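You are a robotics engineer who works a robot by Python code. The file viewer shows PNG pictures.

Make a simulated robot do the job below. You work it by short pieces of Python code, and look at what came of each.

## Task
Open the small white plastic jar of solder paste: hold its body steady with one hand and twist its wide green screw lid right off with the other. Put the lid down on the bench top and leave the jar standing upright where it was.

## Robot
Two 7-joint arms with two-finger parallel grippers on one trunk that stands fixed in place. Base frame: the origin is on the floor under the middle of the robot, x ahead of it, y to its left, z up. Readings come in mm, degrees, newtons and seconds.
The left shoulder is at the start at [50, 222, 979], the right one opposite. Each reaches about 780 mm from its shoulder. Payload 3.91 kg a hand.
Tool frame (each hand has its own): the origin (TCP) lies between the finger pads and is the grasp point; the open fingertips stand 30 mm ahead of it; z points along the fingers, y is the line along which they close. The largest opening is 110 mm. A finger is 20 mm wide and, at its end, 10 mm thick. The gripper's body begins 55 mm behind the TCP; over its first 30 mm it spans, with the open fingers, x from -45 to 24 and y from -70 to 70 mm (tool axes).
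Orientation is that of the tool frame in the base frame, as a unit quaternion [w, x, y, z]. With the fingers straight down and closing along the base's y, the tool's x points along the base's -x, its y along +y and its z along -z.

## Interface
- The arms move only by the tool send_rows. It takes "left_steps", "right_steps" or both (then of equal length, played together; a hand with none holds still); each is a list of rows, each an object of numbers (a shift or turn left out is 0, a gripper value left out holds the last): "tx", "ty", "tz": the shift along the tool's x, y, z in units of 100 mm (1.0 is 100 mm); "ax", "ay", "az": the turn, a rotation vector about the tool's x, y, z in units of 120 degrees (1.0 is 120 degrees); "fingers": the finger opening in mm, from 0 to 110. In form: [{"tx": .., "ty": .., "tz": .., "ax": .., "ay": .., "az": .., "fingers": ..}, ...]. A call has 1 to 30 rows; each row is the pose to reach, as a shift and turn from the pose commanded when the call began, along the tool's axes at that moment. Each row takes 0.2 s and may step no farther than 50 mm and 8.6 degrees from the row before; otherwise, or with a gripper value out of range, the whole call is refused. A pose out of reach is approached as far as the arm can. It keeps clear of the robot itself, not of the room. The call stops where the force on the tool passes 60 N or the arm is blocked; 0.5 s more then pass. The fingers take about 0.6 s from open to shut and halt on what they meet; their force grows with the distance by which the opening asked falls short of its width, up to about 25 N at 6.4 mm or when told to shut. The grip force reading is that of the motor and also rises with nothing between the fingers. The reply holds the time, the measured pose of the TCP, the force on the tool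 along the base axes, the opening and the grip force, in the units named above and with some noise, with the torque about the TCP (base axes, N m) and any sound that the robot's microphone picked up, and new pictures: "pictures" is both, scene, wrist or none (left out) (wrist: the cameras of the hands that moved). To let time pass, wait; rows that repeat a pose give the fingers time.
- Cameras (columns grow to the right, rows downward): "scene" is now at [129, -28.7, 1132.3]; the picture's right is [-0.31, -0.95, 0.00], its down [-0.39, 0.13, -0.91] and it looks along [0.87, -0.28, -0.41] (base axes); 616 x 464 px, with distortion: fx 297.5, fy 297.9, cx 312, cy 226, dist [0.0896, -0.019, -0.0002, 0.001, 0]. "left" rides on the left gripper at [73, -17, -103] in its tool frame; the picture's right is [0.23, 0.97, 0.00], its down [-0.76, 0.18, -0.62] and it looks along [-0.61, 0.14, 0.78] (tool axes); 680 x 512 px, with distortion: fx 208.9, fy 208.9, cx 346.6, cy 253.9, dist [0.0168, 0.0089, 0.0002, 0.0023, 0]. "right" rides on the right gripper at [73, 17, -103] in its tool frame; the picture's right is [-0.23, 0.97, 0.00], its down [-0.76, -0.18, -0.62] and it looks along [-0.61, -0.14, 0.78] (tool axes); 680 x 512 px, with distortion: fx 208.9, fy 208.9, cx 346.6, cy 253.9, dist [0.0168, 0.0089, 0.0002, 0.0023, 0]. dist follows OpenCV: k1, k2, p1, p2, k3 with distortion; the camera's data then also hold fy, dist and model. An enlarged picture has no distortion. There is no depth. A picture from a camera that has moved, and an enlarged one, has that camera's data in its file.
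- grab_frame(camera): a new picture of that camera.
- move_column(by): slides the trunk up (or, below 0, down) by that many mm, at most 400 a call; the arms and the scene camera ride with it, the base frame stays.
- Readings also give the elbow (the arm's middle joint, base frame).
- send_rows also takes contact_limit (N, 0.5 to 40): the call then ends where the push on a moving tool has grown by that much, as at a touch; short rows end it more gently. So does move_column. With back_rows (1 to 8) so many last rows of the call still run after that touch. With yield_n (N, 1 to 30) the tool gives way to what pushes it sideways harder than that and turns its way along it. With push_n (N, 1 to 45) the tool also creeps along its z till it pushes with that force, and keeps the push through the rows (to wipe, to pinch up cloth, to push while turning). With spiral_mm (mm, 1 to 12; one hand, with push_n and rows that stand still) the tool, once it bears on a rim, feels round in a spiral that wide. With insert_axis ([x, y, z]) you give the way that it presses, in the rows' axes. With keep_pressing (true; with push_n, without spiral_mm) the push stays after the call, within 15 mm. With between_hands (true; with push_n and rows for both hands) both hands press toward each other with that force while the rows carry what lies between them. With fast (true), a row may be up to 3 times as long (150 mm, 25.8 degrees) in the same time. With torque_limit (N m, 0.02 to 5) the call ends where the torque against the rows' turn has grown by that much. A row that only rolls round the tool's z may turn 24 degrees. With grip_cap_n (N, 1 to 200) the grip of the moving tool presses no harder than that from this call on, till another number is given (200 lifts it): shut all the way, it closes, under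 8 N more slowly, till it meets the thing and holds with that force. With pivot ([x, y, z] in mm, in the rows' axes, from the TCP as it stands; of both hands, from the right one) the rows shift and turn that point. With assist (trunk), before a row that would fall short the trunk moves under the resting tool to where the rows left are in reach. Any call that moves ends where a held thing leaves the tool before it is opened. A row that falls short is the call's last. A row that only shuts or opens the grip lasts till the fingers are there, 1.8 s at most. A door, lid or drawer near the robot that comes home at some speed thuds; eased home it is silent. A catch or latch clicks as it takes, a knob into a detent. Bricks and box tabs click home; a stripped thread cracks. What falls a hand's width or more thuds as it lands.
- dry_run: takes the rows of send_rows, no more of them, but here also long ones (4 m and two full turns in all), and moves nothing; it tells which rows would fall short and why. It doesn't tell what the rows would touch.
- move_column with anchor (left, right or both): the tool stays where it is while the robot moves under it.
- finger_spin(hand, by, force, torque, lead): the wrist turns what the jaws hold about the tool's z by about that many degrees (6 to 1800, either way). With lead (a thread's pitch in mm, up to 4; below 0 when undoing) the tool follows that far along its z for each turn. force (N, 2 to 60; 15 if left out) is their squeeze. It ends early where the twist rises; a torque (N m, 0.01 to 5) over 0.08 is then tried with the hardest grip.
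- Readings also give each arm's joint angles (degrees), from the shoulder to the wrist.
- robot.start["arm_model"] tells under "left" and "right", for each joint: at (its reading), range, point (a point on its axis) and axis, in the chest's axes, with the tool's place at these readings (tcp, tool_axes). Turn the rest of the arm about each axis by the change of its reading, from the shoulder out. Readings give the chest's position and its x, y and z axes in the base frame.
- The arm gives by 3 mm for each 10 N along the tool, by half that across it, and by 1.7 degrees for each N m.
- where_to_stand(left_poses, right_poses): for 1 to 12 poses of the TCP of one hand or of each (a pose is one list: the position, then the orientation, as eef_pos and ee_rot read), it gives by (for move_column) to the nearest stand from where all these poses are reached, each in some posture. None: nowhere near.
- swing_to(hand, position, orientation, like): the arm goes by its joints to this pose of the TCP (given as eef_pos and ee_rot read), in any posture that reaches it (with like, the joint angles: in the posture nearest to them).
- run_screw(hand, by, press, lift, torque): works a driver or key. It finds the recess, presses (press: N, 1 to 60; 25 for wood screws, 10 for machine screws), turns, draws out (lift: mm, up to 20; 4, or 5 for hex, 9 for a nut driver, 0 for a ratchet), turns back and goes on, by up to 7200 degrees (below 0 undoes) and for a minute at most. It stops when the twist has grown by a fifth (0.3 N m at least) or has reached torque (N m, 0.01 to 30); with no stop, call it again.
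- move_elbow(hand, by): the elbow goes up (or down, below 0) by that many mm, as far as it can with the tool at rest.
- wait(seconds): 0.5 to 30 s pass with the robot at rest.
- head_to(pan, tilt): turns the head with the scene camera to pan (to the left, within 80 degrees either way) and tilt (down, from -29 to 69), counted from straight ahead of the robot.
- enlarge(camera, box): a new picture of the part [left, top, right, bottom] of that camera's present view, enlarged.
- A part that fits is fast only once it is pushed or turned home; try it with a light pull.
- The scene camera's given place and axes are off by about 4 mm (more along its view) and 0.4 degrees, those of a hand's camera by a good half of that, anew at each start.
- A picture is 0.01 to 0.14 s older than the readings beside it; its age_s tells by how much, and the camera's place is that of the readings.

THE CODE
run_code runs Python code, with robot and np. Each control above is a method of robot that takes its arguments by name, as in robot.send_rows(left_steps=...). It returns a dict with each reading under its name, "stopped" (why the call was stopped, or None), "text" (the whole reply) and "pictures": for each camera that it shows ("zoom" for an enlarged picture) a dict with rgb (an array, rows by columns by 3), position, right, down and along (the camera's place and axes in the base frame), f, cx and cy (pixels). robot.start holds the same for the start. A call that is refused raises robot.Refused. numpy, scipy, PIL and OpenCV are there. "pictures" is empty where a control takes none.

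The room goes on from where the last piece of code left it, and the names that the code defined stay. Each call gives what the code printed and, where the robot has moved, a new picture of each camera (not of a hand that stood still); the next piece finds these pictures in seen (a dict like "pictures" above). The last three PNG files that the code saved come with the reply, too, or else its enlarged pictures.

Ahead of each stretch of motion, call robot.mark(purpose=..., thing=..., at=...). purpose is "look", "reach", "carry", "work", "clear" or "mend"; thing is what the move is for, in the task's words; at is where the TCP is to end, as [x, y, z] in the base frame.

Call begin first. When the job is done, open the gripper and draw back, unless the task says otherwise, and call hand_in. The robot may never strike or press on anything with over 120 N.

Request:
begin()

```text
The code runs in /workdir/runs/start0.
time_s: 0.0
left_eef_pos: [341.9, -5.6, 1116.4]
left_ee_rot: [0.0, 0.0, 1.0, 0.0]
left_wrist_force: [-0.3, 0.1, 0.2]
left_moment: [-0.01, 0.0, 0.0]
left_finger_gap: 110.1
left_grasp_force: 0.0
left_joint angles: [129.9, 7.4, -77.2, 73.0, -53.7, 115.2, -101.3]
left_elbow: [275.3, 243.5, 1169.8]
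right_eef_pos: [357.8, -323.8, 1122.9]
right_ee_rot: [0.001, 0.0, 1.0, 0.0]
right_wrist_force: [-0.3, -0.2, 0.5]
right_moment: [0.01, 0.01, 0.02]
right_finger_gap: 109.6
right_grasp_force: 0.1
right_joint angles: [-10.6, 137.7, 37.3, 82.9, -42.7, 110.0, -157.3]
right_elbow: [105.4, -413.4, 1202.6]
trunk travel left (down, up): [-221.0, 262.0]
chest position: [0.6, 0.9, 978.4]
chest axes: [[1.0, 0.0, 0.0], [0.0, 1.0, 0.0], [0.0, 0.0, 1.0]]
head pan, tilt: [-17.9, 24.3]
at 0 s; pictures: scene, right, left
```

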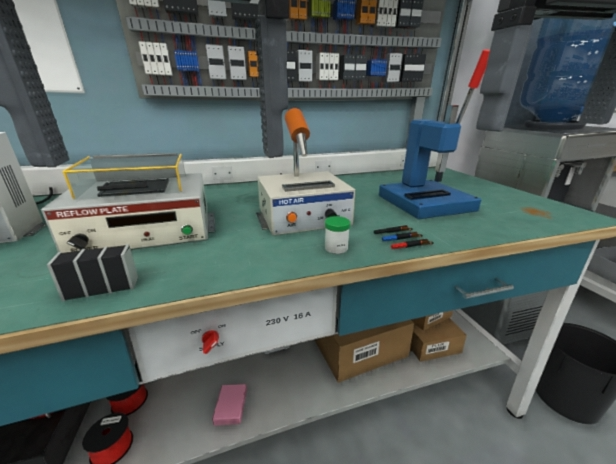

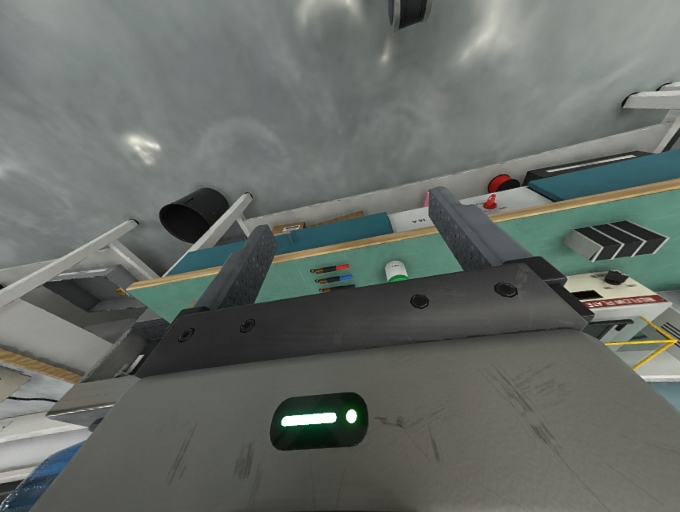

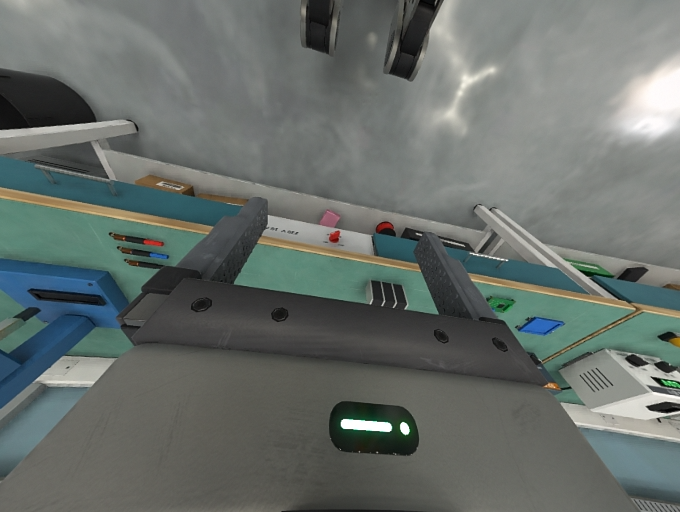

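```python
import json
print(robot.start.keys())
for k,p in robot.start['pictures'].items():
    print(k,{a:b for a,b in p.items() if a!='rgb'})
print(robot.start['arm_model'])
z1=robot.enlarge(camera='scene',box=[290,200,390,275])
z2=robot.enlarge(camera='right',box=[350,235,450,310])
z3=robot.enlarge(camera='scene',box=[220,90,500,300])
for z in (z1,z2,z3):
    print({a:b for a,b in z['pictures']['zoom'].items() if a!='rgb'}, z['pictures']['zoom']['rgb'].shape)
```

```text
dict_keys(['stopped', 'text', 'time_s', 'left_eef_pos', 'left_ee_rot', 'left_wrist_force', 'left_moment', 'left_finger_gap', 'left_grasp_force', 'left_joint angles', 'left_elbow', 'right_eef_pos', 'right_ee_rot', 'right_wrist_force', 'right_moment', 'right_finger_gap', 'right_grasp_force', 'right_joint angles', 'right_elbow', 'trunk travel left (down, up)', 'chest position', 'chest axes', 'head pan, tilt', 'pictures', 'arm_model'])
scene {'position': array([ 129. ,  -28.7, 1132.3]), 'right': array([-0.3073, -0.9516,  0.    ]), 'down': array([-0.392 ,  0.1266, -0.9112]), 'along': array([ 0.8671, -0.28  , -0.4119]), 'f': 297.5, 'cx': 312.0, 'cy': 226.0, 'fy': 297.9, 'dist': array([ 0.0896, -0.019 , -0.0002,  0.001 ,  0.    ]), 'model': 'radial', 'age_s': 0.024}
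right {'position': array([ 284.9, -306.6, 1225.7]), 'right': array([0.225 , 0.9744, 0.0014]), 'down': array([ 0.7628, -0.177 ,  0.6219]), 'along': array([ 0.6062, -0.1388, -0.7831]), 'f': 208.9, 'cx': 346.6, 'cy': 253.9, 'fy': 208.9, 'dist': array([0.0168, 0.0089, 0.0002, 0.0023, 0.    ]), 'model': 'radial', 'age_s': 0.031}
left {'position': array([ 269.3,  -24.6, 1217.7]), 'right': array([-0.2272,  0.9739, -0.0025]), 'down': array([0.7616, 0.1792, 0.6228]), 'along': array([ 0.607 ,  0.1395, -0.7824]), 'f': 208.9, 'cx': 346.6, 'cy': 253.9, 'fy': 208.9, 'dist': array([0.0168, 0.0089, 0.0002, 0.0023, 0.    ]), 'model': 'radial', 'age_s': 0.022}
{'left': {'at': [129.92, 7.39, -77.18, 73.04, -53.71, 115.16, -101.28], 'range': [[-66.0, 170.0], [-23.0, 147.0], [-147.0, 147.0], [2.0, 144.0], [-164.0, 164.0], [-115.0, 115.0], [-172.0, 172.0]], 'point': [[50.0, 157.8, 0.0], [50.0, 222.2, 0.0], [117.9, 233.7, 56.8], [275.4, 241.2, 194.4], [306.6, 167.5, 244.3], [341.4, -6.3, 327.6], [341.4, -6.3, 272.6]], 'axis': [[0.0, -1.0, 0.0], [-0.6417, 0.0, 0.767], [-0.7606, -0.1285, -0.6364], [0.6476, -0.22, -0.7295], [-0.1777, 0.8874, -0.4254], [0.9805, 0.1963, -0.0001], [0.0, 0.0003, 1.0]], 'slides': [False, False, False, False, False, False, False], 'tcp': [341.4, -6.4, 137.6], 'tool_axes': [[-1.0, -0.0008, 0.0], [-0.0008, 1.0, -0.0003], [0.0, -0.0003, -1.0]]}, 'right': {'at': [-10.56, 137.66, 37.32, 82.94, -42.75, 110.05, -157.33], 'range': [[-66.0, 170.0], [-23.0, 147.0], [-147.0, 147.0], [2.0, 144.0], [-164.0, 164.0], [-115.0, 115.0], [-172.0, 172.0]], 'point': [[50.0, -157.8, 0.0], [50.0, -222.2, 0.0], [62.1, -282.4, 64.9], [107.4, -413.7, 221.4], [187.9, -394.8, 266.8], [357.7, -323.9, 333.9], [357.7, -323.9, 278.9]], 'axis': [[0.0, -1.0, 0.0], [-0.9831, 0.0, 0.1832], [0.1354, -0.6735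, 0.7266], [-0.4978, 0.5878, 0.6377], [0.8668, 0.362, 0.343], [-0.3854, 0.9227, 0.0001], [0.0002, 0.0002, -1.0]], 'slides': [False, False, False, False, False, False, False], 'tcp': [357.7, -323.9, 143.9], 'tool_axes': [[-1.0, 0.0, -0.0002], [0.0, 1.0, 0.0002], [0.0002, 0.0002, -1.0]]}}
{'position': array([ 129. ,  -28.7, 1132.3]), 'right': array([-0.3073, -0.9516,  0.    ]), 'down': array([-0.392 ,  0.1266, -0.9112]), 'along': array([ 0.8671, -0.28  , -0.4119]), 'f': 1838.0, 'cx': 136.3, 'cy': 160.2, 'age_s': 0.024} (462, 616, 3)
{'position': array([ 284.9, -306.6, 1225.7]), 'right': array([0.225 , 0.9744, 0.0014]), 'down': array([ 0.7628, -0.177 ,  0.6219]), 'along': array([ 0.6062, -0.1388, -0.7831]), 'f': 1431.0, 'cx': -23.0, 'cy': 129.2, 'age_s': 0.031} (513, 680, 3)
{'position': array([ 129. ,  -28.7, 1132.3]), 'right': array([-0.3073, -0.9516,  0.    ]), 'down': array([-0.392 ,  0.1266, -0.9112]), 'along': array([ 0.8671, -0.28  , -0.4119]), 'f': 665.5, 'cx': 206.4, 'cy': 297.8, 'age_s': 0.024} (462, 616, 3)
at 0 s; pictures: 002_zoom.png, 003_zoom.png, 004_zoom.png
```

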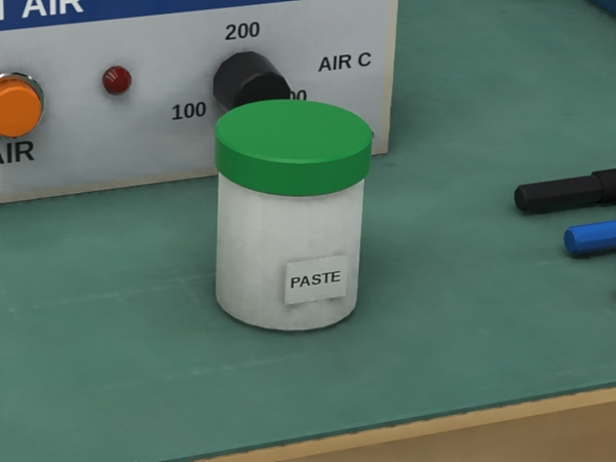

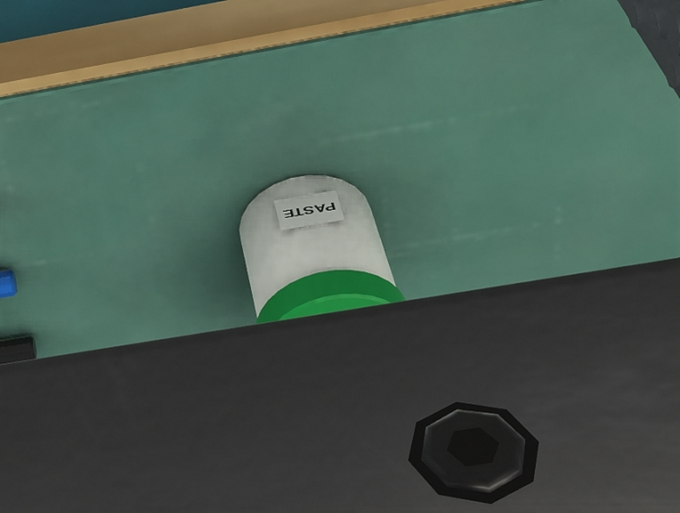

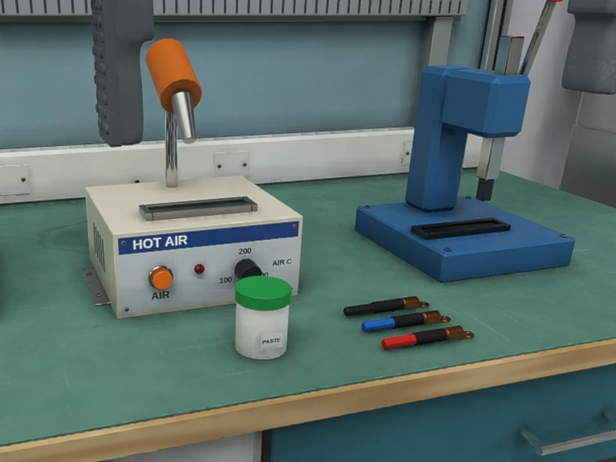

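```python
import cv2
from scipy.spatial.transform import Rotation as Rot
from PIL import Image
def ray(p,u,v):
    f=p['f']; fy=p.get('fy',f)
    if 'dist' in p and p['dist'] is not None:
        K=np.array([[f,0,p['cx']],[0,fy,p['cy']],[0,0,1.]])
        x,y=cv2.undistortPoints(np.array([[[u,v]]],float),K,np.array(p['dist'],float))[0,0]
    else:
        x,y=(u-p['cx'])/f,(v-p['cy'])/fy
    d=x*np.array(p['right'])+y*np.array(p['down'])+np.array(p['along'])
    return np.array(p['position'],float),d/np.linalg.norm(d)
def proj(p,X):
    X=np.atleast_2d(X)-p['position']
    c=np.stack([X@p['right'],X@p['down'],X@p['along']],1)
    f=p['f']; fy=p.get('fy',f)
    K=np.array([[f,0,p['cx']],[0,fy,p['cy']],[0,0,1.]])
    d=np.array(p['dist'],float) if 'dist' in p else np.zeros(5)
    return cv2.projectPoints(c,np.zeros(3),np.zeros(3),K,d)[0][:,0]
def tri(*rs):
    A=np.zeros((3,3));b=np.zeros(3)
    for o,d in rs:
        M=np.eye(3)-np.outer(d,d);A+=M;b+=M@o
    X=np.linalg.solve(A,b)
    return X,[round(float(np.linalg.norm(np.cross(X-o,d))),1) for o,d in rs]
def onz(p,u,v,z):
    o,d=ray(p,u,v);return o+d*(z-o[2])/d[2]
Z1,Z2,Z3=[z['pictures']['zoom'] for z in (z1,z2,z3)]
S0=robot.start['pictures']
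np.set_printoptions(precision=1,suppress=True)
for a,b in [((286,263),(344,221)),((346,255),(279,230)),((346,295),(275,200)),((285,304),(338,191)),((316,279),(309,210))]:
    print(tri(ray(Z1,*a),ray(Z2,*b)))
z4=robot.enlarge(camera='right',box=[290,240,380,307]);Z4=z4['pictures']['zoom']
z5=robot.enlarge(camera='scene',box=[360,205,450,272]);Z5=z5['pictures']['zoom']
z6=robot.enlarge(camera='left',box=[95,215,185,282]);Z6=z6['pictures']['zoom']
```

```text
(array([ 659.7, -254.6,  833.8]), [1.1, 1.1])
(array([ 660.2, -278.1,  832.7]), [0.7, 0.7])
(array([ 657.6, -277.3,  818.4]), [1.2, 1.2])
(array([ 658.1, -253.9,  818.6]), [1.4, 1.4])
(array([ 658.6, -265.9,  826.1]), [1.0, 1.0])
at 0 s; pictures: 005_zoom.png, 006_zoom.png, 007_zoom.png
```

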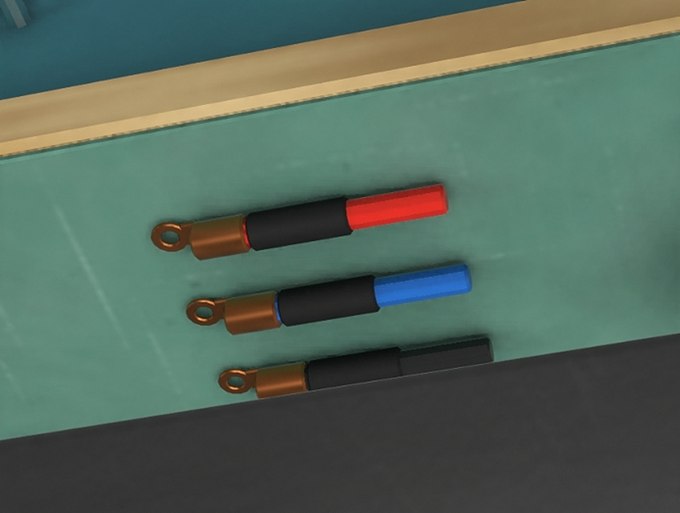

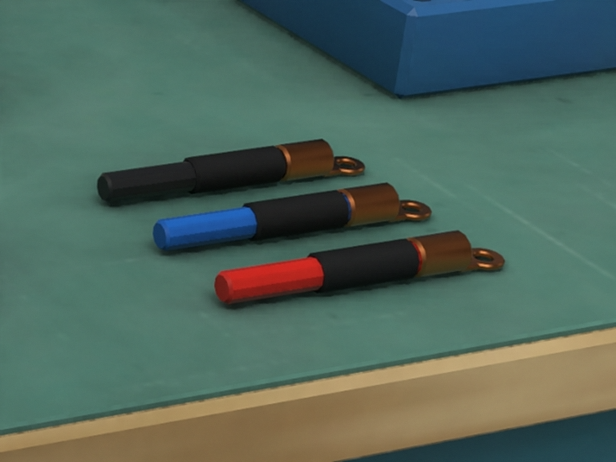

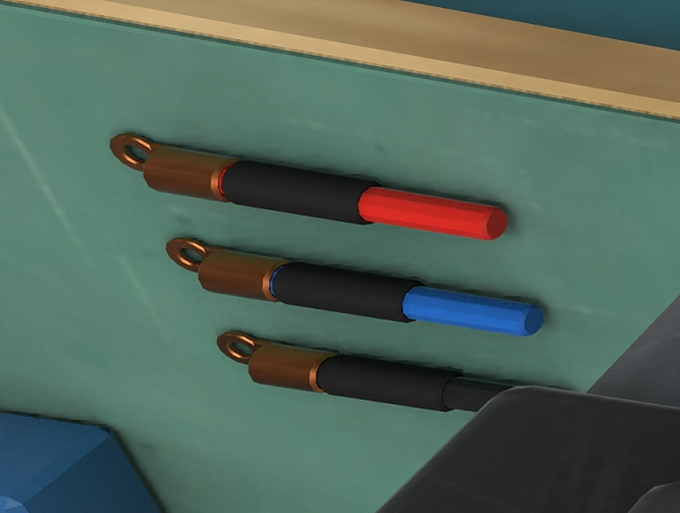

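```python
for a,b,c in [((169,237),(485,259),(133,150)),((204,312),(413,209),(187,253)),((235,381),(346,165),(238,346))]:
    print(tri(ray(Z4,*a),ray(Z5,*b),ray(Z6,*c)),tri(ray(Z4,*a),ray(Z6,*c)),tri(ray(Z4,*a),ray(Z5,*b)))
print('ends',tri(ray(Z5,224,288),ray(Z6,497,223)),tri(ray(Z5,161,235),ray(Z6,533,320)))
Image.fromarray(Z1['rgb']).crop((190,80,400,350)).resize((840,1080),Image.LANCZOS).save('a.png')
Image.fromarray(Z2['rgb']).crop((220,150,430,340)).resize((840,760),Image.LANCZOS).save('b.png')
```

```text
(array([ 651.9, -490.1,  802.5]), [2.8, 4.8, 5.6]) (array([ 651. , -486.5,  806.3]), [3.6, 3.6]) (array([ 644.8, -487.1,  805.1]), [2.2, 2.2])
(array([ 691.3, -489.3,  803.6]), [2.7, 4.7, 5.6]) (array([ 690.4, -485.9,  806.9]), [3.6, 3.6]) (array([ 683.7, -486.2,  806.2]), [2.1, 2.1])
(array([ 732. , -489.5,  803. ]), [2.7, 4.3, 5.3]) (array([ 731.1, -486.5,  806. ]), [3.6, 3.6]) (array([ 724.3, -486.5,  805.6]), [1.8, 1.8])
ends (array([ 679.7, -408.6,  786.5]), [1.8, 1.8]) (array([ 720.8, -407.4,  787.9]), [1.6, 1.6])
at 0 s; pictures: a.png, b.png
```

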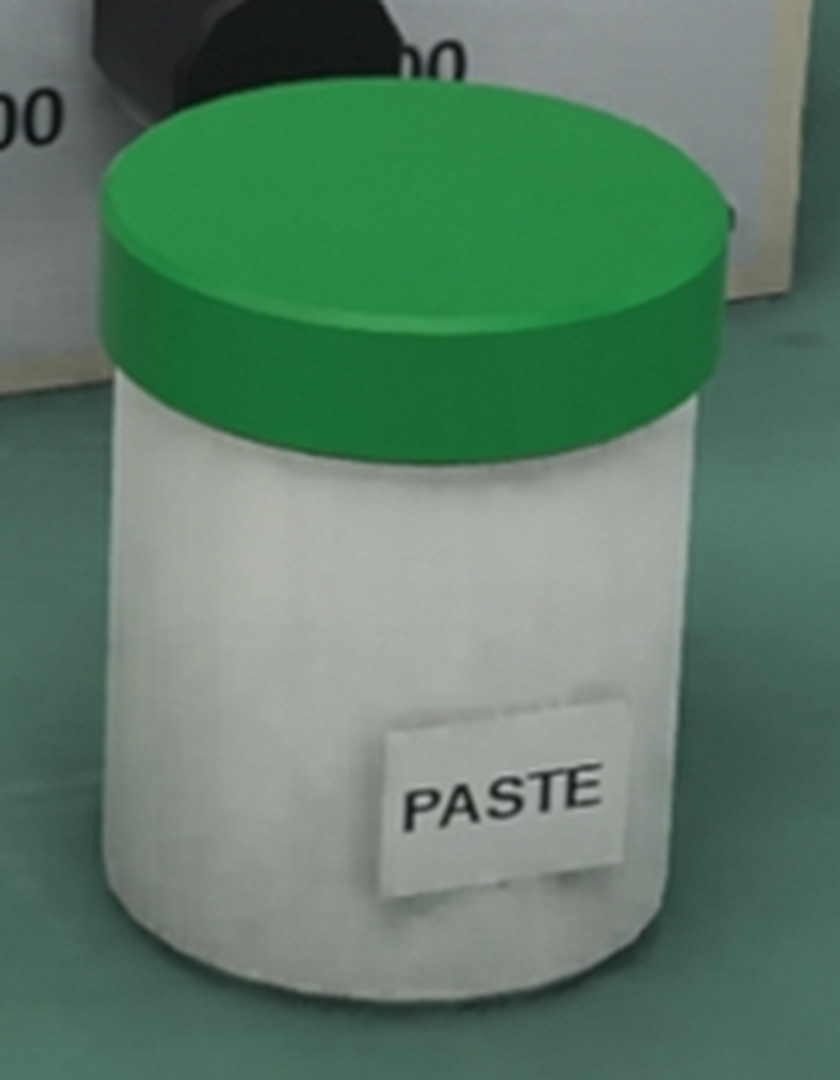

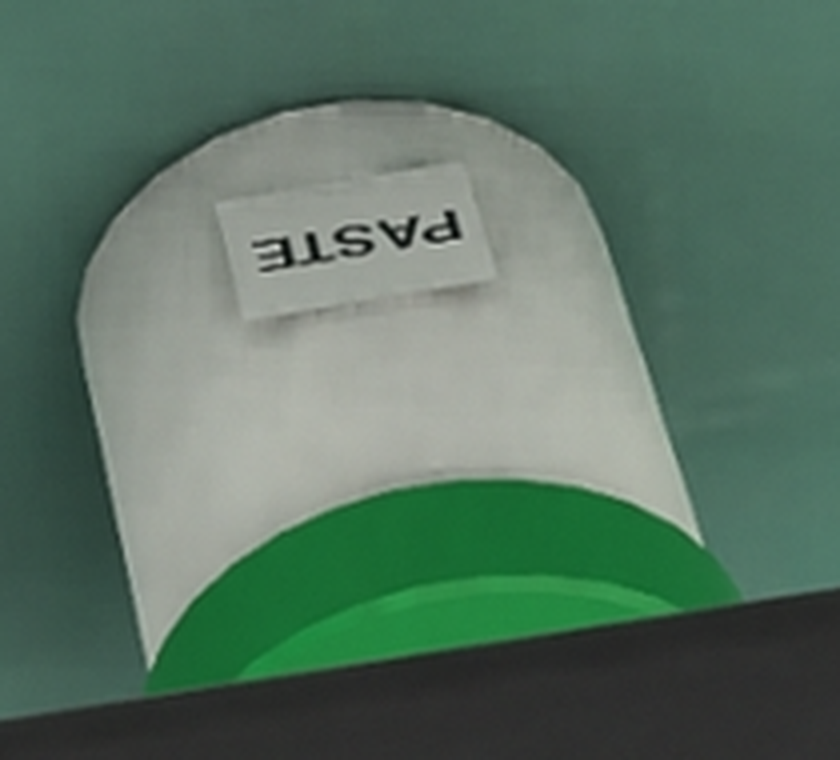

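```python
from scipy.optimize import least_squares
A=lambda pts:[(190+(u+.5)/4-.5,80+(v+.5)/4-.5) for u,v in pts]
B=lambda pts:[(220+(u+.5)/4-.5,150+(v+.5)/4-.5) for u,v in pts]
obs=[(Z1,'bot',A([(110,890),(160,940),(260,985),(390,1001),(500,994),(600,962),(655,918)])),
(Z1,'lb',A([(112,362),(200,421),(300,451),(430,464),(560,452),(660,417),(715,370)])),
(Z1,'lt',A([(102,200),(140,138),(250,88),(400,76),(550,101),(680,160),(727,228),(660,295),(550,326),(430,334),(290,318),(170,273)])),
(Z2,'bot',B([(85,275),(150,190),(250,125),(370,99),(480,114),(570,175)])),
(Z2,'lb',B([(160,655),(250,558),(370,497),(500,478),(620,497),(720,565)])),
(Z2,'lt',B([(245,668),(370,598),(520,574),(660,595)]))]
def res(q):
    x,y,zb,rb,zl,zt,rl=q;r=[]
    for p,k,pts in obs:
        z,R={'bot':(zb,rb),'lb':(zl,rl),'lt':(zt,rl)}[k]
        for u,v in pts:
            P=onz(p,u,v,z);r.append(np.hypot(P[0]-x,P[1]-y)-R)
    return r
s=least_squares(res,[685,-266,804,26,855,868,28]);print(s.x,np.abs(s.fun).max())
zb=804
for n,(u,v) in dict(hotL=(117,318),hotR=(299,294),edge1=(0,447),edge2=(300,393),edge3=(600,341),red=(383,348),blue=(363,331),black=(345,316),press=(441,282)).items():
    print(n,onz(Z3,u,v,zb))
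print('knob',[onz(Z3,250,274,z) for z in (820,830,840)])
for n,(u,v) in dict(blk1=(64,301),blk2=(132,289),blk3=(138,275),refl1=(58,256),refl2=(207,239)).items():
    print(n,onz(S0['scene'],u,v,zb))
o,d=ray(Z3,190,140);print('nozzle',[o+d*(x-o[0])/d[0] for x in (750,800,850,900)])
o,d=ray(Z3,303,216);print('top',[o+d*(x-o[0])/d[0] for x in (790,800)])
```

```text
[ 686.1 -266.4  804.    25.1  859.2  871.6   27.9] 2.023168127197323
hotL [ 798.6 -139.5  804. ]
hotR [ 796.2 -362.2  804. ]
edge1 [594.9  -5.5 804. ]
edge2 [ 593.9 -268.3  804. ]
edge3 [ 588.9 -610.4  804. ]
red [ 645.4 -385.9  804. ]
blue [ 685.5 -385.9  804. ]
black [ 724.5 -385.5  804. ]
press [ 775.1 -549.   804. ]
knob [array([ 837.9, -314.3,  820. ]), array([ 815.2, -305.1,  830. ]), array([ 792.5, -296. ,  840. ])]
blk1 [658.8 234.7 804. ]
blk2 [659.1 138.5 804. ]
blk3 [705.4 137.3 804. ]
refl1 [838.7 304.3 804. ]
refl2 [825.6  13.6 804. ]
nozzle [array([ 750. , -212.6, 1006.6]), array([ 800. , -227.4,  996.5]), array([ 850. , -242.2,  986.4]), array([ 900. , -257. ,  976.3])]
top [array([ 790. , -357.9,  904.6]), array([ 800. , -362.9,  901.2])]
at 0 s; pictures: none, as the robot has not moved
```

```python
def q2R(q): return Rot.from_quat([q[1],q[2],q[3],q[0]]).as_matrix()
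def R2q(R):
    q=Rot.from_matrix(R).as_quat(); return [float(q[3]),float(q[0]),float(q[1]),float(q[2])]
def Rz(a): return Rot.from_euler('z',a,degrees=True).as_matrix()
def Ry(a): return Rot.from_euler('y',a,degrees=True).as_matrix()
def Rx(a): return Rot.from_euler('x',a,degrees=True).as_matrix()
RD=np.diag([-1.,1,-1])
def side(yaw,pitch): return Rz(yaw)@Ry(-(90-pitch))@RD   # camera below
def pose(p,R): return [float(v) for v in p]+R2q(R)
J=np.array([686.,-266.4,804.])
def w(**k):
    try:
        r=robot.where_to_stand(**k);return r['text']
    except Exception as e: return repr(e)
print('R top',w(right_poses=[pose(J+[0,0,87],RD)]))
print('L side',w(left_poses=[pose(J+[-12,9,30],side(-37,10))]))
print('R side',w(right_poses=[pose(J+[-15,0,30],side(0,18))]))
for x,y in [(620,222),(630,222),(640,222),(620,80),(630,80)]:
    print('L top',x,y,w(left_poses=[pose([x,y,836],RD)]))
AM=robot.start['arm_model']
def fk(h,q,chest=np.array([0,0,979.]),allpts=False):
    m=AM[h];R=np.eye(3);t=np.zeros(3);pts=[]
    for i in range(7):
        p=np.array(m['point'][i]);a=np.array(m['axis'][i]);a=a/np.linalg.norm(a)
        pts.append(R@p+t+chest)
        Ri=Rot.from_rotvec(a*np.radians(q[i]-m['at'][i])).as_matrix()
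        t=R@(p-Ri@p)+t;R=R@Ri
    P=R@np.array(m['tcp'])+t+chest;RR=R@np.array(m['tool_axes']).T
    return (P,RR,pts) if allpts else (P,RR)
for e in (2,10,20,30,40):
    q=list(AM['left']['at']);q[3]=e
    P,RR,pts=fk('left',q,allpts=True);print(e,np.linalg.norm(pts[5]-pts[1]))
```

```text
R top by: None
L side by: None
R side by: 0.0
L top 620 222 by: None
L top 630 222 by: None
L top 640 222 by: None
L top 620 80 by: None
L top 630 80 by: None
2 586.2171110392453
10 586.86134634683
20 583.6480144405915
30 575.9939728720533
40 563.9575224228006
at 0 s; pictures: scene
```

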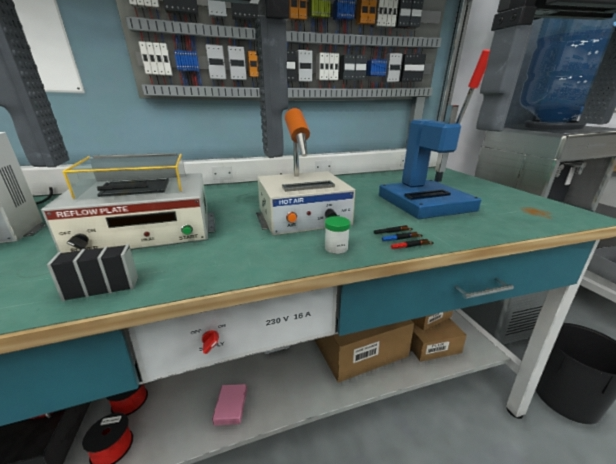

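```python
def row(P0,R0,P,R,f=None):
    t=R0.T@(np.array(P)-P0)/100; a=Rot.from_matrix(R0.T@R).as_rotvec(degrees=True)/120
    d=dict(tx=float(t[0]),ty=float(t[1]),tz=float(t[2]),ax=float(a[0]),ay=float(a[1]),az=float(a[2]))
    if f is not None: d['fingers']=float(f)
    return d
st=robot.start
PL,RL=np.array(st['left_eef_pos']),q2R(st['left_ee_rot'])
PR,RR_=np.array(st['right_eef_pos']),q2R(st['right_ee_rot'])
for x,y,t in [(600,222,0),(615,222,0),(630,222,0),(640,60,10),(640,60,15),(640,60,20),(650,60,25),(650,60,30)]:
    r=robot.dry_run(left_steps=[row(PL,RL,[x-30*np.sin(np.radians(t)),y,806+30*np.cos(np.radians(t))],side(-15 if t else 0,90-t))])
    print(x,y,t,r['text'])
print(r.keys())
```

```text
600 222 0 every row is in reach
615 222 0 every row is in reach
630 222 0 every row is in reach
640 60 10 every row is in reach
640 60 15 every row is in reach
640 60 20 every row is in reach
650 60 25 every row is in reach
650 60 30 every row is in reach
dict_keys(['stopped', 'text', 'every row is in reach', 'pictures'])
at 0 s; pictures: scene
```

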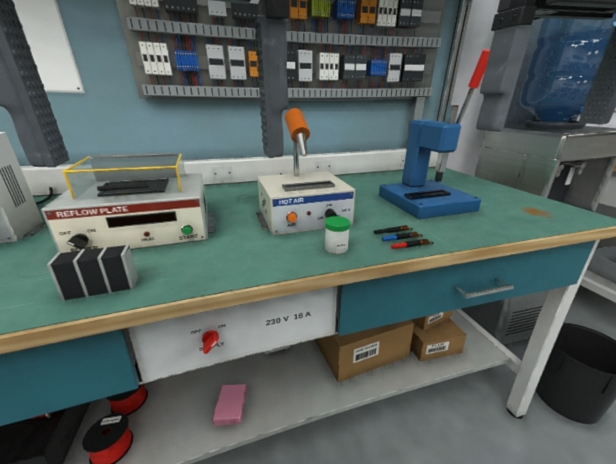

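```python
for x,y,t in [(640,222,0),(660,222,0),(620,80,0),(630,80,0),(640,80,0),(640,80,5),(640,80,8),(635,300,0)]:
    r=robot.dry_run(left_steps=[row(PL,RL,[x-30*np.sin(np.radians(t)),y,806+30*np.cos(np.radians(t))],side(-15 if t else 0,90-t))])
    print(x,y,t,r['text'])
print(robot.dry_run(right_steps=[row(PR,RR_,J+[0,0,87],RD)])['text'])
print(robot.dry_run(left_steps=[row(PL,RL,J+[-12,9,30],side(-37,12))])['text'])
print(robot.dry_run(right_steps=[row(PR,RR_,J+[-15,0,30],side(0,18))])['text'])
z7=robot.enlarge(camera='left',box=[330,220,600,400])
z8=robot.enlarge(camera='scene',box=[0,170,280,380])
```

```text
640 222 0 left hand would fall short: row 1 (row 1: joint 7 at its end (1 is at the shoulder); short by 7.0 mm and 0.0 degrees; no clear posture reaches the last pose from here; it does with the tool turned by [0.0, -15.0, 0.0] degrees about the base axes; with assist the robot looks for a place from which the rows are in reach)
660 222 0 left hand would fall short: row 1 (row 1: joint 7 at its end (1 is at the shoulder); short by 39.0 mm and 0.0 degrees; no clear posture reaches the last pose from here; it does with the tool turned by [0.0, -30.0, 0.0] degrees about the base axes; with assist the robot looks for a place from which the rows are in reach)
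620 80 0 every row is in reach
630 80 0 left hand would fall short: row 1 (row 1: the arm is stretched; short by 19.0 mm and 0.0 degrees; no clear posture reaches the last pose from here; it does with the tool turned by [0.0, -30.0, 0.0] degrees about the base axes; with assist the robot looks for a place from which the rows are in reach)
640 80 0 left hand would fall short: row 1 (row 1: joint 4 at its end (1 is at the shoulder); short by 36.0 mm and 0.0 degrees; no clear posture reaches the last pose from here; it does with the tool turned by [0.0, -30.0, 0.0] degrees about the base axes; with assist the robot looks for a place from which the rows are in reach)
640 80 5 left hand would fall short: row 1 (row 1: joint 7 at its end (1 is at the shoulder); short by 4.0 mm and 0.0 degrees; the last pose is in reach with the trunk moved by 50.0 mm; with assist the robot looks for a place from which the rows are in reach)
640 80 8 every row is in reach
635 300 0 left hand would fall short: row 1 (row 1: joint 7 at its end (1 is at the shoulder); short by 20.0 mm and 0.0 degrees; no clear posture reaches the last pose from here; it does with the tool turned by [0.0, -15.0, 0.0] degrees about the base axes; with assist the robot looks for a place from which the rows are in reach)
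right hand would fall short: row 1 (row 1: joint 1, 2 at its end (1 is at the shoulder); short by 168.0 mm and 0.0 degrees; no clear posture reaches the last pose from here; with assist the robot looks for a place from which the rows are in reach)
left hand would fall short: row 1 (row 1: joint 2 at its end (1 is at the shoulder); short by 42.0 mm and 7.0 degrees; no clear posture reaches the last pose from here; with assist the robot looks for a place from which the rows are in reach)
right hand would fall short: row 1 (row 1: joint 1, 5 at its end (1 is at the shoulder); short by 24.0 mm and 4.0 degrees; another posture of the arm reaches the last pose; with assist the robot looks for a place from which the rows are in reach)
at 0 s; pictures: scene, 037_zoom.png, 038_zoom.png
```

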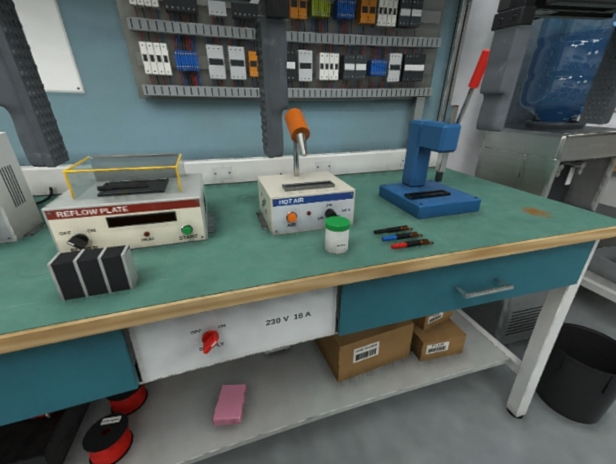

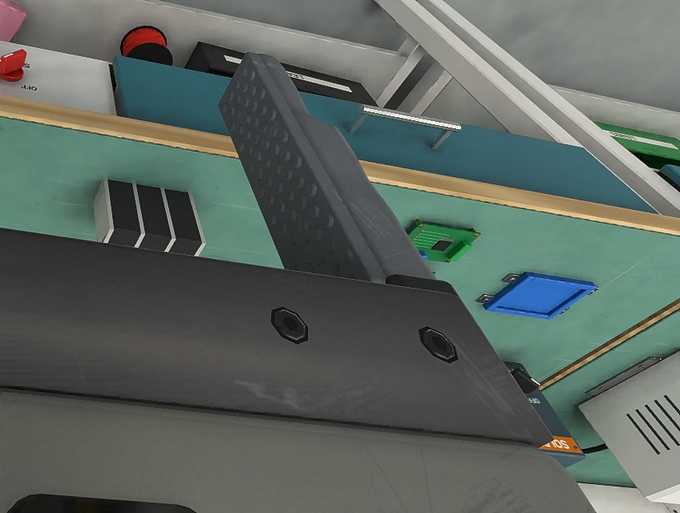

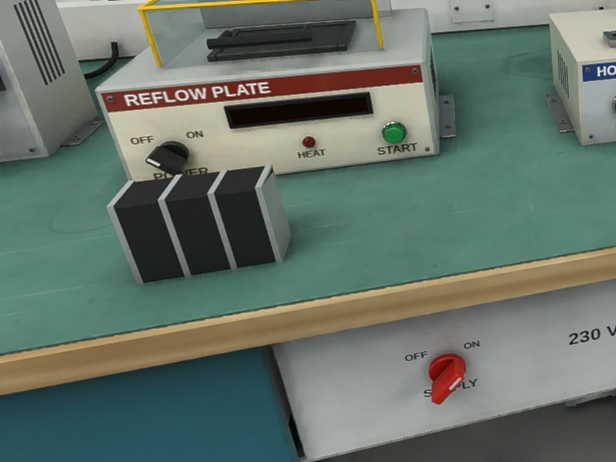

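```python
robot.mark(purpose='look',thing='right hand and the jar of solder paste',at=[float(v) for v in PR])
r=robot.head_to(pan=-42,tilt=-2)
H1=r['pictures']['scene'];print(r['text']);print({a:b for a,b in H1.items() if a!='rgb'})
```

```text
time_s: 1.3
left_eef_pos: [341.9, -5.5, 1116.4]
left_ee_rot: [0.0, 0.0, 1.0, 0.0]
left_wrist_force: [0.1, 0.4, -0.1]
left_moment: [0.01, -0.01, -0.01]
left_finger_gap: 110.1
left_grasp_force: 0.0
left_joint angles: [129.9, 7.4, -77.2, 73.0, -53.7, 115.2, -101.3]
left_elbow: [275.3, 243.5, 1169.8]
right_eef_pos: [357.8, -323.8, 1122.9]
right_ee_rot: [0.001, 0.0, 1.0, 0.0]
right_wrist_force: [-0.4, 0.5, 0.0]
right_moment: [0.03, -0.05, 0.04]
right_finger_gap: 109.6
right_grasp_force: 0.1
right_joint angles: [-10.6, 137.7, 37.3, 82.9, -42.7, 110.0, -157.3]
right_elbow: [105.4, -413.4, 1202.6]
trunk travel left (down, up): [-221.0, 262.0]
chest position: [0.6, 0.9, 978.4]
chest axes: [[1.0, 0.0, 0.0], [0.0, 1.0, 0.0], [0.0, 0.0, 1.0]]
head pan, tilt: [-42.1, -2.0]
{'position': array([ 107.1,  -60.5, 1175.3]), 'right': array([-0.7, -0.7,  0. ]), 'down': array([ 0., -0., -1.]), 'along': array([ 0.7, -0.7,  0. ]), 'f': 297.5, 'cx': 312.0, 'cy': 226.0, 'fy': 297.9, 'dist': array([ 0.1, -0. , -0. ,  0. ,  0. ]), 'model': 'radial', 'age_s': 0.032}
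at 1 s; pictures: scene
```

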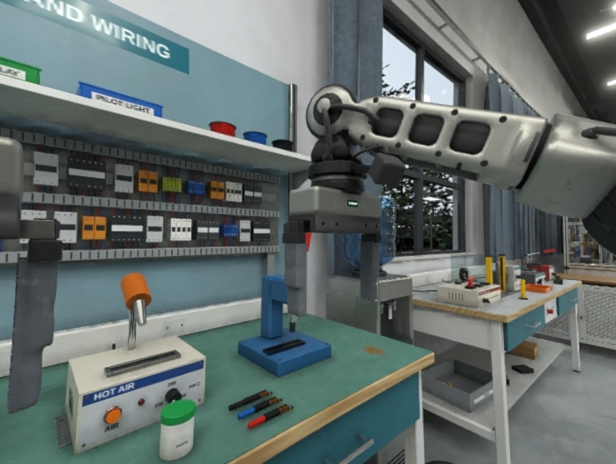

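```python
z=robot.enlarge(camera='scene',box=[200,80,540,335]);Z9=z['pictures']['zoom']
im=Z9['rgb'].copy()
im=cv2.resize(im,None,fx=2,fy=2,interpolation=cv2.INTER_CUBIC)
def box(p,im,P,R,lo,hi,col,s=2):
    import itertools
    C=np.array(list(itertools.product(*zip(lo,hi))),float)
    uv=proj(p,C@R.T+P)*s
    for i in range(8):
        for j in range(i):
            if (C[i]!=C[j]).sum()==1: cv2.line(im,tuple(int(v) for v in uv[i]),tuple(int(v) for v in uv[j]),col,1)
box(Z9,im,PR,RR_,[-45,-70,-85],[24,70,-55],(255,0,0))
box(Z9,im,PR,RR_,[-10,55,-55],[10,65,30],(0,255,0));box(Z9,im,PR,RR_,[-10,-65,-55],[10,-55,30],(0,255,0))
box(Z9,im,PR,RR_,[72,16,-104],[74,18,-102],(255,255,0))
Image.fromarray(im).save('a.png')
z=robot.enlarge(camera='scene',box=[130,389,230,464]);Z10=z['pictures']['zoom'];Image.fromarray(Z10['rgb']).save('b.png')
def ik(h,P,R,q0,cz=979.,wq=0.02,n=None):
    lo,hi=np.array(AM[h]['range']).T
    def f(q):
        p,r=fk(h,q,np.array([0,0,cz]))
        return np.r_[p-P,3*Rot.from_matrix(R.T@r).as_rotvec(degrees=True),wq*(q-q0)]
    s=least_squares(f,np.clip(q0,lo+.1,hi-.1),bounds=(lo,hi),max_nfev=60)
    return s.x,np.linalg.norm(s.fun[:6])
rng=np.random.default_rng(0)
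def sols(h,P,R,cz=979.,N=40):
    lo,hi=np.array(AM[h]['range']).T;out=[]
    for i in range(N):
        q,e=ik(h,np.array(P,float),R,rng.uniform(lo,hi),cz,wq=0.003)
        if e<1: out.append(np.r_[q,fk(h,q,np.array([0,0,cz]),True)[2][3]])
    return np.array(sorted(out,key=lambda a:(a[5]>0,a[-1])))
np.set_printoptions(linewidth=150)
print(sols('right',J+[-15,0,30],side(0,18)))
```

```text
[[  35.8    5.5    2.4   87.5    7.4  -51.5   -3.3  239.5 -251.4  750.5]
 [  36.3    0.3    7.9   87.5    6.2  -52.2  -10.1  242.  -226.6  750.8]
 [  36.    12.5   -5.2   87.5    9.   -50.5    5.9  237.1 -284.7  755.2]
 [  39.4   26.1  -21.6   87.5   11.4  -47.9   24.7  236.1 -346.8  781.9]
 [  51.4   40.7  -47.5   87.5   12.7  -44.    49.5  242.1 -405.3  842.8]
 [  55.6   43.3  -54.6   87.5   12.7  -43.1   55.4  244.6 -414.4  859.8]
 [  60.2   45.3  -62.    87.5   12.5  -42.2   61.2  247.2 -421.4  876.9]
 [  62.1   46.   -65.    87.5   12.4  -41.9   63.4  248.3 -423.6  883.6]
 [  67.7   47.4  -73.4   87.5   12.   -41.    69.6  251.5 -428.4  902.4]
 [  75.    48.4  -84.2   87.5   11.4  -40.    77.4  255.8 -431.5  925.9]
 [  79.    48.5  -90.2   87.5   10.9  -39.4   81.6  258.2 -431.9  938.6]
 [ 104.1   42.2 -128.6   87.5    5.9  -36.5  112.8  277.  -410.6 1023.4]
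 [ -66.   146.4   32.8   87.4    1.7  -35.7  133.1  288.8 -377.8 1067. ]
 [ -66.   146.4   32.8   87.4    1.7  -35.7  133.1  288.8 -377.8 1067. ]
 [ -65.6  147.    31.8   87.4    1.4  -35.7  134.3  289.5 -375.5 1069.2]
 [ 113.9  -20.   147.    87.4  -12.7  -43.2 -133.5  315.9 -130.6 1078.5]
 [ 113.9  -20.   147.    87.4  -12.7  -43.2 -133.5  315.9 -130.6 1078.5]]
at 1 s; pictures: a.png, b.png
```

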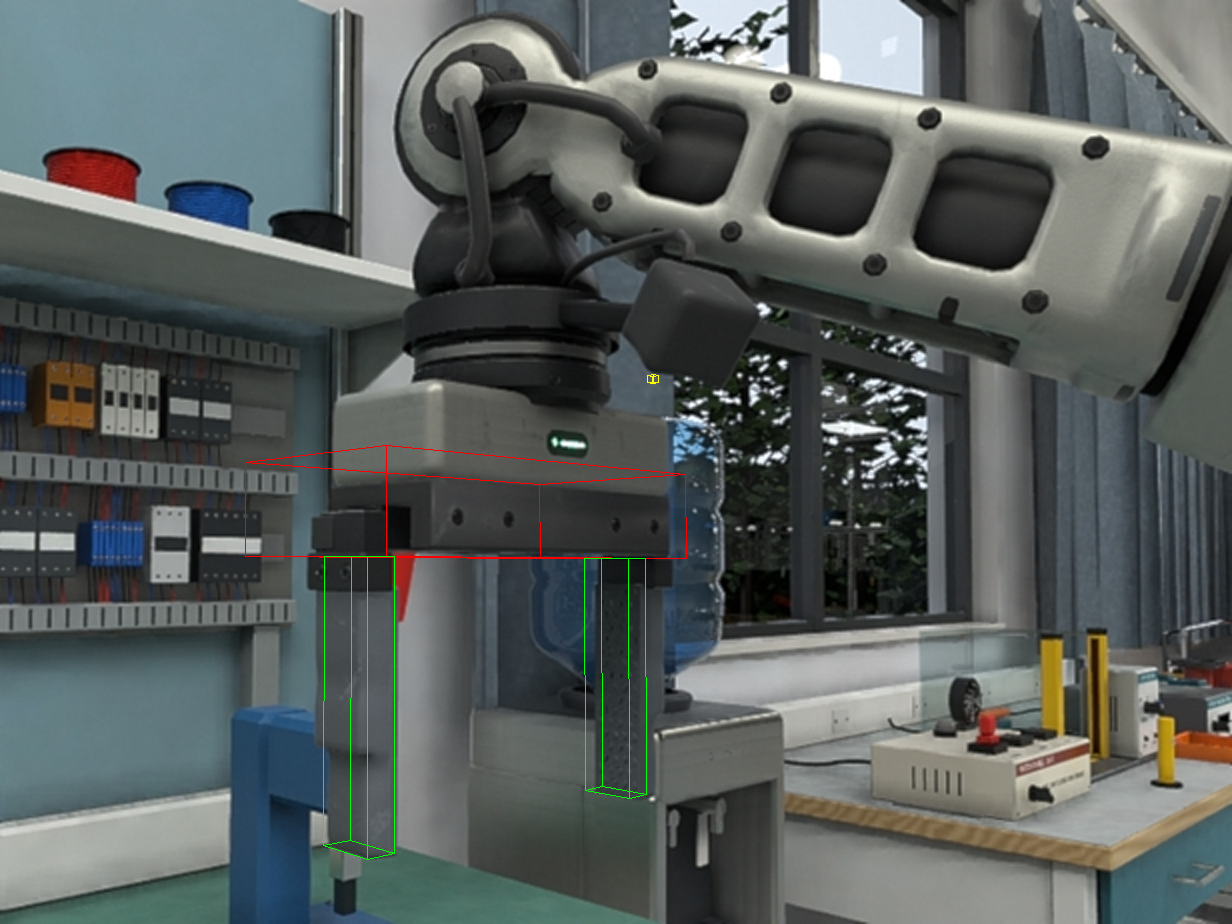

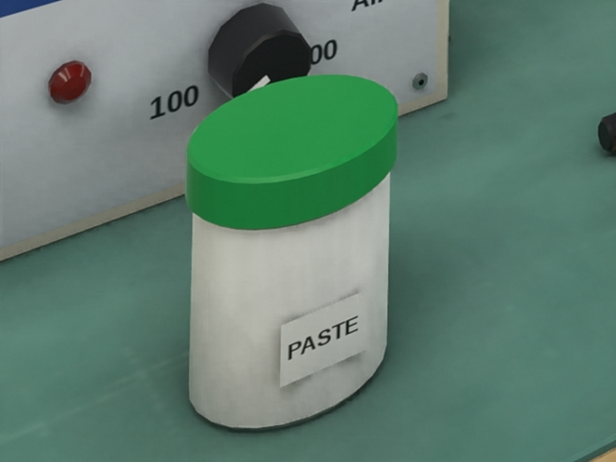

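```python
def gpose(Jb,yaw,pitch,h=28,d=12,back=0,up=0,flip=False):
    R=side(yaw,pitch)
    if flip: R=R@Rz(180)
    return np.array(Jb,float)+[0,0,h+up]-R[:,2]*(d+back),R
for pitch in (12,20):
  for yaw in (-20,-10,0,10,20,30):
    ps=[gpose(J,yaw,pitch,back=90,up=40),gpose(J,yaw,pitch),gpose(J,yaw,pitch,up=40),gpose([480,-200,840],yaw+20,pitch),gpose([480,0,800],55,pitch)]
    print(pitch,yaw,robot.dry_run(right_steps=[row(PR,RR_,*p) for p in ps])['text'][:330])
print(sols('right',*gpose([480,0,800],55,15)))
print(sols('right',*gpose(J,20,15)))
```

```text
12 -20 right hand would fall short: row 2, 3, 4, 5 (row 2: joint 1, 2 at its end (1 is at the shoulder); short by 77.0 mm and 0.0 degrees; another posture of the arm reaches the last pose; with assist the robot looks for a place from which the rows are in reach)
12 -10 right hand would fall short: row 1, 2, 3, 4, 5 (row 1: joint 2, 5 at its end (1 is at the shoulder); short by 11.0 mm and 2.0 degrees; another posture of the arm reaches the last pose; with assist the robot looks for a place from which the rows are in reach)
12 0 right hand would fall short: row 1, 2, 3, 4, 5 (row 1: joint 1, 5 at its end (1 is at the shoulder); short by 21.0 mm and 5.0 degrees; another posture of the arm reaches the last pose; with assist the robot looks for a place from which the rows are in reach)
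12 10 right hand would fall short: row 1, 2, 3, 4, 5 (row 1: joint 1, 5 at its end (1 is at the shoulder); short by 19.0 mm and 5.0 degrees; another posture of the arm reaches the last pose; with assist the robot looks for a place from which the rows are in reach)
12 20 right hand would fall short: row 1, 2, 3, 4, 5 (row 1: joint 1, 5 at its end (1 is at the shoulder); short by 13.0 mm and 3.0 degrees; another posture of the arm reaches the last pose; with assist the robot looks for a place from which the rows are in reach)
12 30 right hand would fall short: row 1, 2, 5 (row 1: joint 1, 7 at its end (1 is at the shoulder); short by 66.0 mm and 16.0 degrees; another posture of the arm reaches the last pose; with assist the robot looks for a place from which the rows are in reach)
20 -20 right hand would fall short: row 2, 3, 4, 5 (row 2: joint 1, 2 at its end (1 is at the shoulder); short by 54.0 mm and 0.0 degrees; another posture of the arm reaches the last pose; with assist the robot looks for a place from which the rows are in reach)
20 -10 right hand would fall short: row 2, 4, 5 (row 2: joint 1, 2 at its end (1 is at the shoulder); short by 16.0 mm and 0.0 degrees; another posture of the arm reaches the last pose; with assist the robot looks for a place from which the rows are in reach)
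20 0 right hand would fall short: row 2, 4, 5 (row 2: joint 1, 5 at its end (1 is at the shoulder); short by 50.0 mm and 0.0 degrees; another posture of the arm reaches the last pose; with assist the robot looks for a place from which the rows are in reach)
20 10 right hand would fall short: row 2, 3, 5 (row 2: joint 1, 5 at its end (1 is at the shoulder); short by 63.0 mm and 1.0 degrees; another posture of the arm reaches the last pose; with assist the robot looks for a place from which the rows are in reach)
20 20 right hand would fall short: row 2, 3, 5 (row 2: joint 1, 5 at its end (1 is at the shoulder); short by 63.0 mm and 0.0 degrees; another posture of the arm reaches the last pose; with assist the robot looks for a place from which the rows are in reach)
20 30 right hand would fall short: row 1, 2, 3, 4, 5 (row 1: joint 1, 7 at its end (1 is at the shoulder); short by 69.0 mm and 16.0 degrees; another posture of the arm reaches the last pose; with assist the robot looks for a place from which the rows are in reach)
[[  18.3    7.9  -18.1  117.3   48.4  -62.2  -23.8  160.9 -257.   704.3]
 [  19.7   11.9  -21.   117.3   49.3  -58.9  -20.5  166.4 -276.4  709.7]
 [  13.9  -19.    -0.6  117.3   38.7  -81.7  -45.1  137.  -125.3  710.6]
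 [  26.4   24.5  -32.3  117.3   50.8  -47.7   -8.9  187.5 -336.1  740. ]
 [  35.7   34.7  -45.3  117.3   49.1  -37.4    3.8  209.1 -379.9  781.9]
 [  39.5   37.5  -50.2  117.3   47.6  -34.2    8.7  216.2 -391.1  797.8]
 [  45.9   41.1  -58.2  117.3   44.2  -29.7   17.   226.6 -404.9  822.7]
 [  63.9   46.1  -79.7  117.3   27.7  -21.    44.3  249.6 -423.1  885.3]
 [  66.9   46.4  -83.2  117.3   23.7  -20.    49.9  252.9 -424.2  895.3]
 [  68.7   46.6  -85.2  117.3   21.3  -19.6   53.2  254.7 -424.6  900.9]
 [  74.1   46.7  -91.6  117.3   12.8  -18.4   64.6  260.3 -424.9  918.7]
 [  80.    46.3  -98.5  117.3    2.4  -17.9   78.   266.1 -423.7  938.1]
 [  96.8   42.3 -118.5  117.3  -27.   -20.8  117.1  281.6 -409.3  997.2]
 [ 112.    32.8 -137.6  117.3  -44.9  -30.3  146.7  294.3 -372.  1061.7]
 [  17.7    6.   -16.7  117.3 -132.    63.8  154.6  158.4 -247.4  702.2]
 [  22.5   18.1  -26.1  117.3 -129.6   53.6  164.9  176.1 -306.5  722.1]
 [  22.8   18.7  -26.6  117.3 -129.6   53.1  165.5  177.1 -309.1  723.5]
 [  25.9   23.8  -31.5  117.3 -129.2   48.4  170.4  186.1 -332.8  737.7]
 [  27.    25.4  -33.1  117.3 -129.2   46.9  172.   189.  -339.8  742.7]
 [  39.    37.1  -49.5  117.3 -132.1   34.7 -172.   215.2 -389.6  795.5]
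 [  48.3   42.1  -61.1  117.3 -137.4   28.2 -159.8  230.2 -408.8  831.7]
 [  49.8   42.7  -62.9  117.3 -138.4   27.4 -157.7  232.3 -410.9  837.1]
 [  60.1   45.5  -75.2  117.3 -147.9   22.4 -142.1  245.4 -421.1  872.8]
 [  62.8   46.   -78.3  117.3 -150.9   21.4 -137.7  248.4 -422.6  881.6]
 [  72.1   46.7  -89.2  117.4 -164.    18.8 -119.7  258.3 -425.   912.1]]
[[  38.8    7.7   11.9   79.6   40.4  -55.4  -37.4  249.8 -266.4  761.9]
 [  42.1   -2.2   24.6   79.6   33.   -61.9  -47.5  263.  -219.3  770.2]
 [  38.7   26.4  -11.5   79.6   51.3  -41.5  -19.5  233.2 -351.1  782. ]
 [  40.    30.8  -17.7   79.6   53.3  -37.8  -15.   231.1 -369.4  793.2]
 [  48.7  -12.5   40.7   79.6   23.4  -67.9  -59.8  280.5 -170.6  796.9]
 [  48.8   43.3  -40.8   79.6   57.   -25.6    1.1  229.6 -416.9  841.9]
 [  52.    45.7  -47.    79.6   56.8  -22.7    5.6  230.4 -424.9  855.2]
 [  55.7   47.8  -53.9   79.6   55.9  -19.9   10.8  231.7 -431.9  869.5]
 [  69.9   52.   -77.3   79.6   44.4  -11.7   35.3  238.1 -444.7  915.1]
 [  75.5   52.5  -85.8   79.6   33.9   -9.5   50.2  241.1 -446.2  931.1]
 [  79.7   52.5  -92.4   79.6   21.8   -8.2   65.6  243.6 -446.3  943.2]
 [  79.9   52.5  -92.7   79.6   21.1   -8.2   66.5  243.7 -446.3  943.8]
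 [  84.7   52.2 -100.1   79.6    3.2   -7.5   88.1  246.8 -445.3  957.3]
 [  88.7   51.6 -106.3   79.6  -13.1   -7.7  107.6  249.6 -443.6  968.8]
 [ 106.2  -14.1  136.4   79.6  -28.9  -64.8 -123.2  334.6 -163.2 1046.3]
 [  40.6    1.4   20.    79.6 -144.2   59.7  136.2  258.  -236.1  765.6]
 [  44.7   -7.    31.7   79.6 -151.2   64.9  127.   270.8 -196.2  780.1]
 [  53.7   46.7  -50.2   79.6 -123.5   21.4 -172.   231.  -428.4  862. ]
 [  53.7   46.7  -50.2   79.6 -123.5   21.4 -172.   231.  -428.4  862. ]
 [  66.    51.3  -71.    79.6 -130.7   13.7 -152.8  236.2 -442.7  903.4]
 [  76.7   52.5  -87.8   79.6 -149.3    9.1 -125.6  241.8 -446.3  934.7]
 [  76.8   52.5  -87.8   79.6 -149.4    9.1 -125.4  241.9 -446.3  934.8]
 [  78.    52.6  -89.8   79.6 -153.     8.7 -120.9  242.6 -446.4  938.4]
 [  81.4   52.5  -95.    79.6 -164.     7.9 -107.3  244.6 -446.1  947.9]
 [  89.4   51.5 -107.5   79.6  164.     7.9  -68.9  250.2 -443.2  970.9]
 [  89.4   51.5 -107.5   79.6  164.     7.9  -68.9  250.2 -443.2  970.9]
 [  89.4   51.5 -107.5   79.6  164.     7.9  -68.8  250.2 -443.2  971. ]
 [  92.7  -22.9  112.7   79.6  164.    71.    72.8  331.4 -123.3  984.3]
 [ -64.6  147.    21.    79.6  123.3   28.3    6.7  287.  -378.3 1070.9]]
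at 1 s; pictures: scene
```

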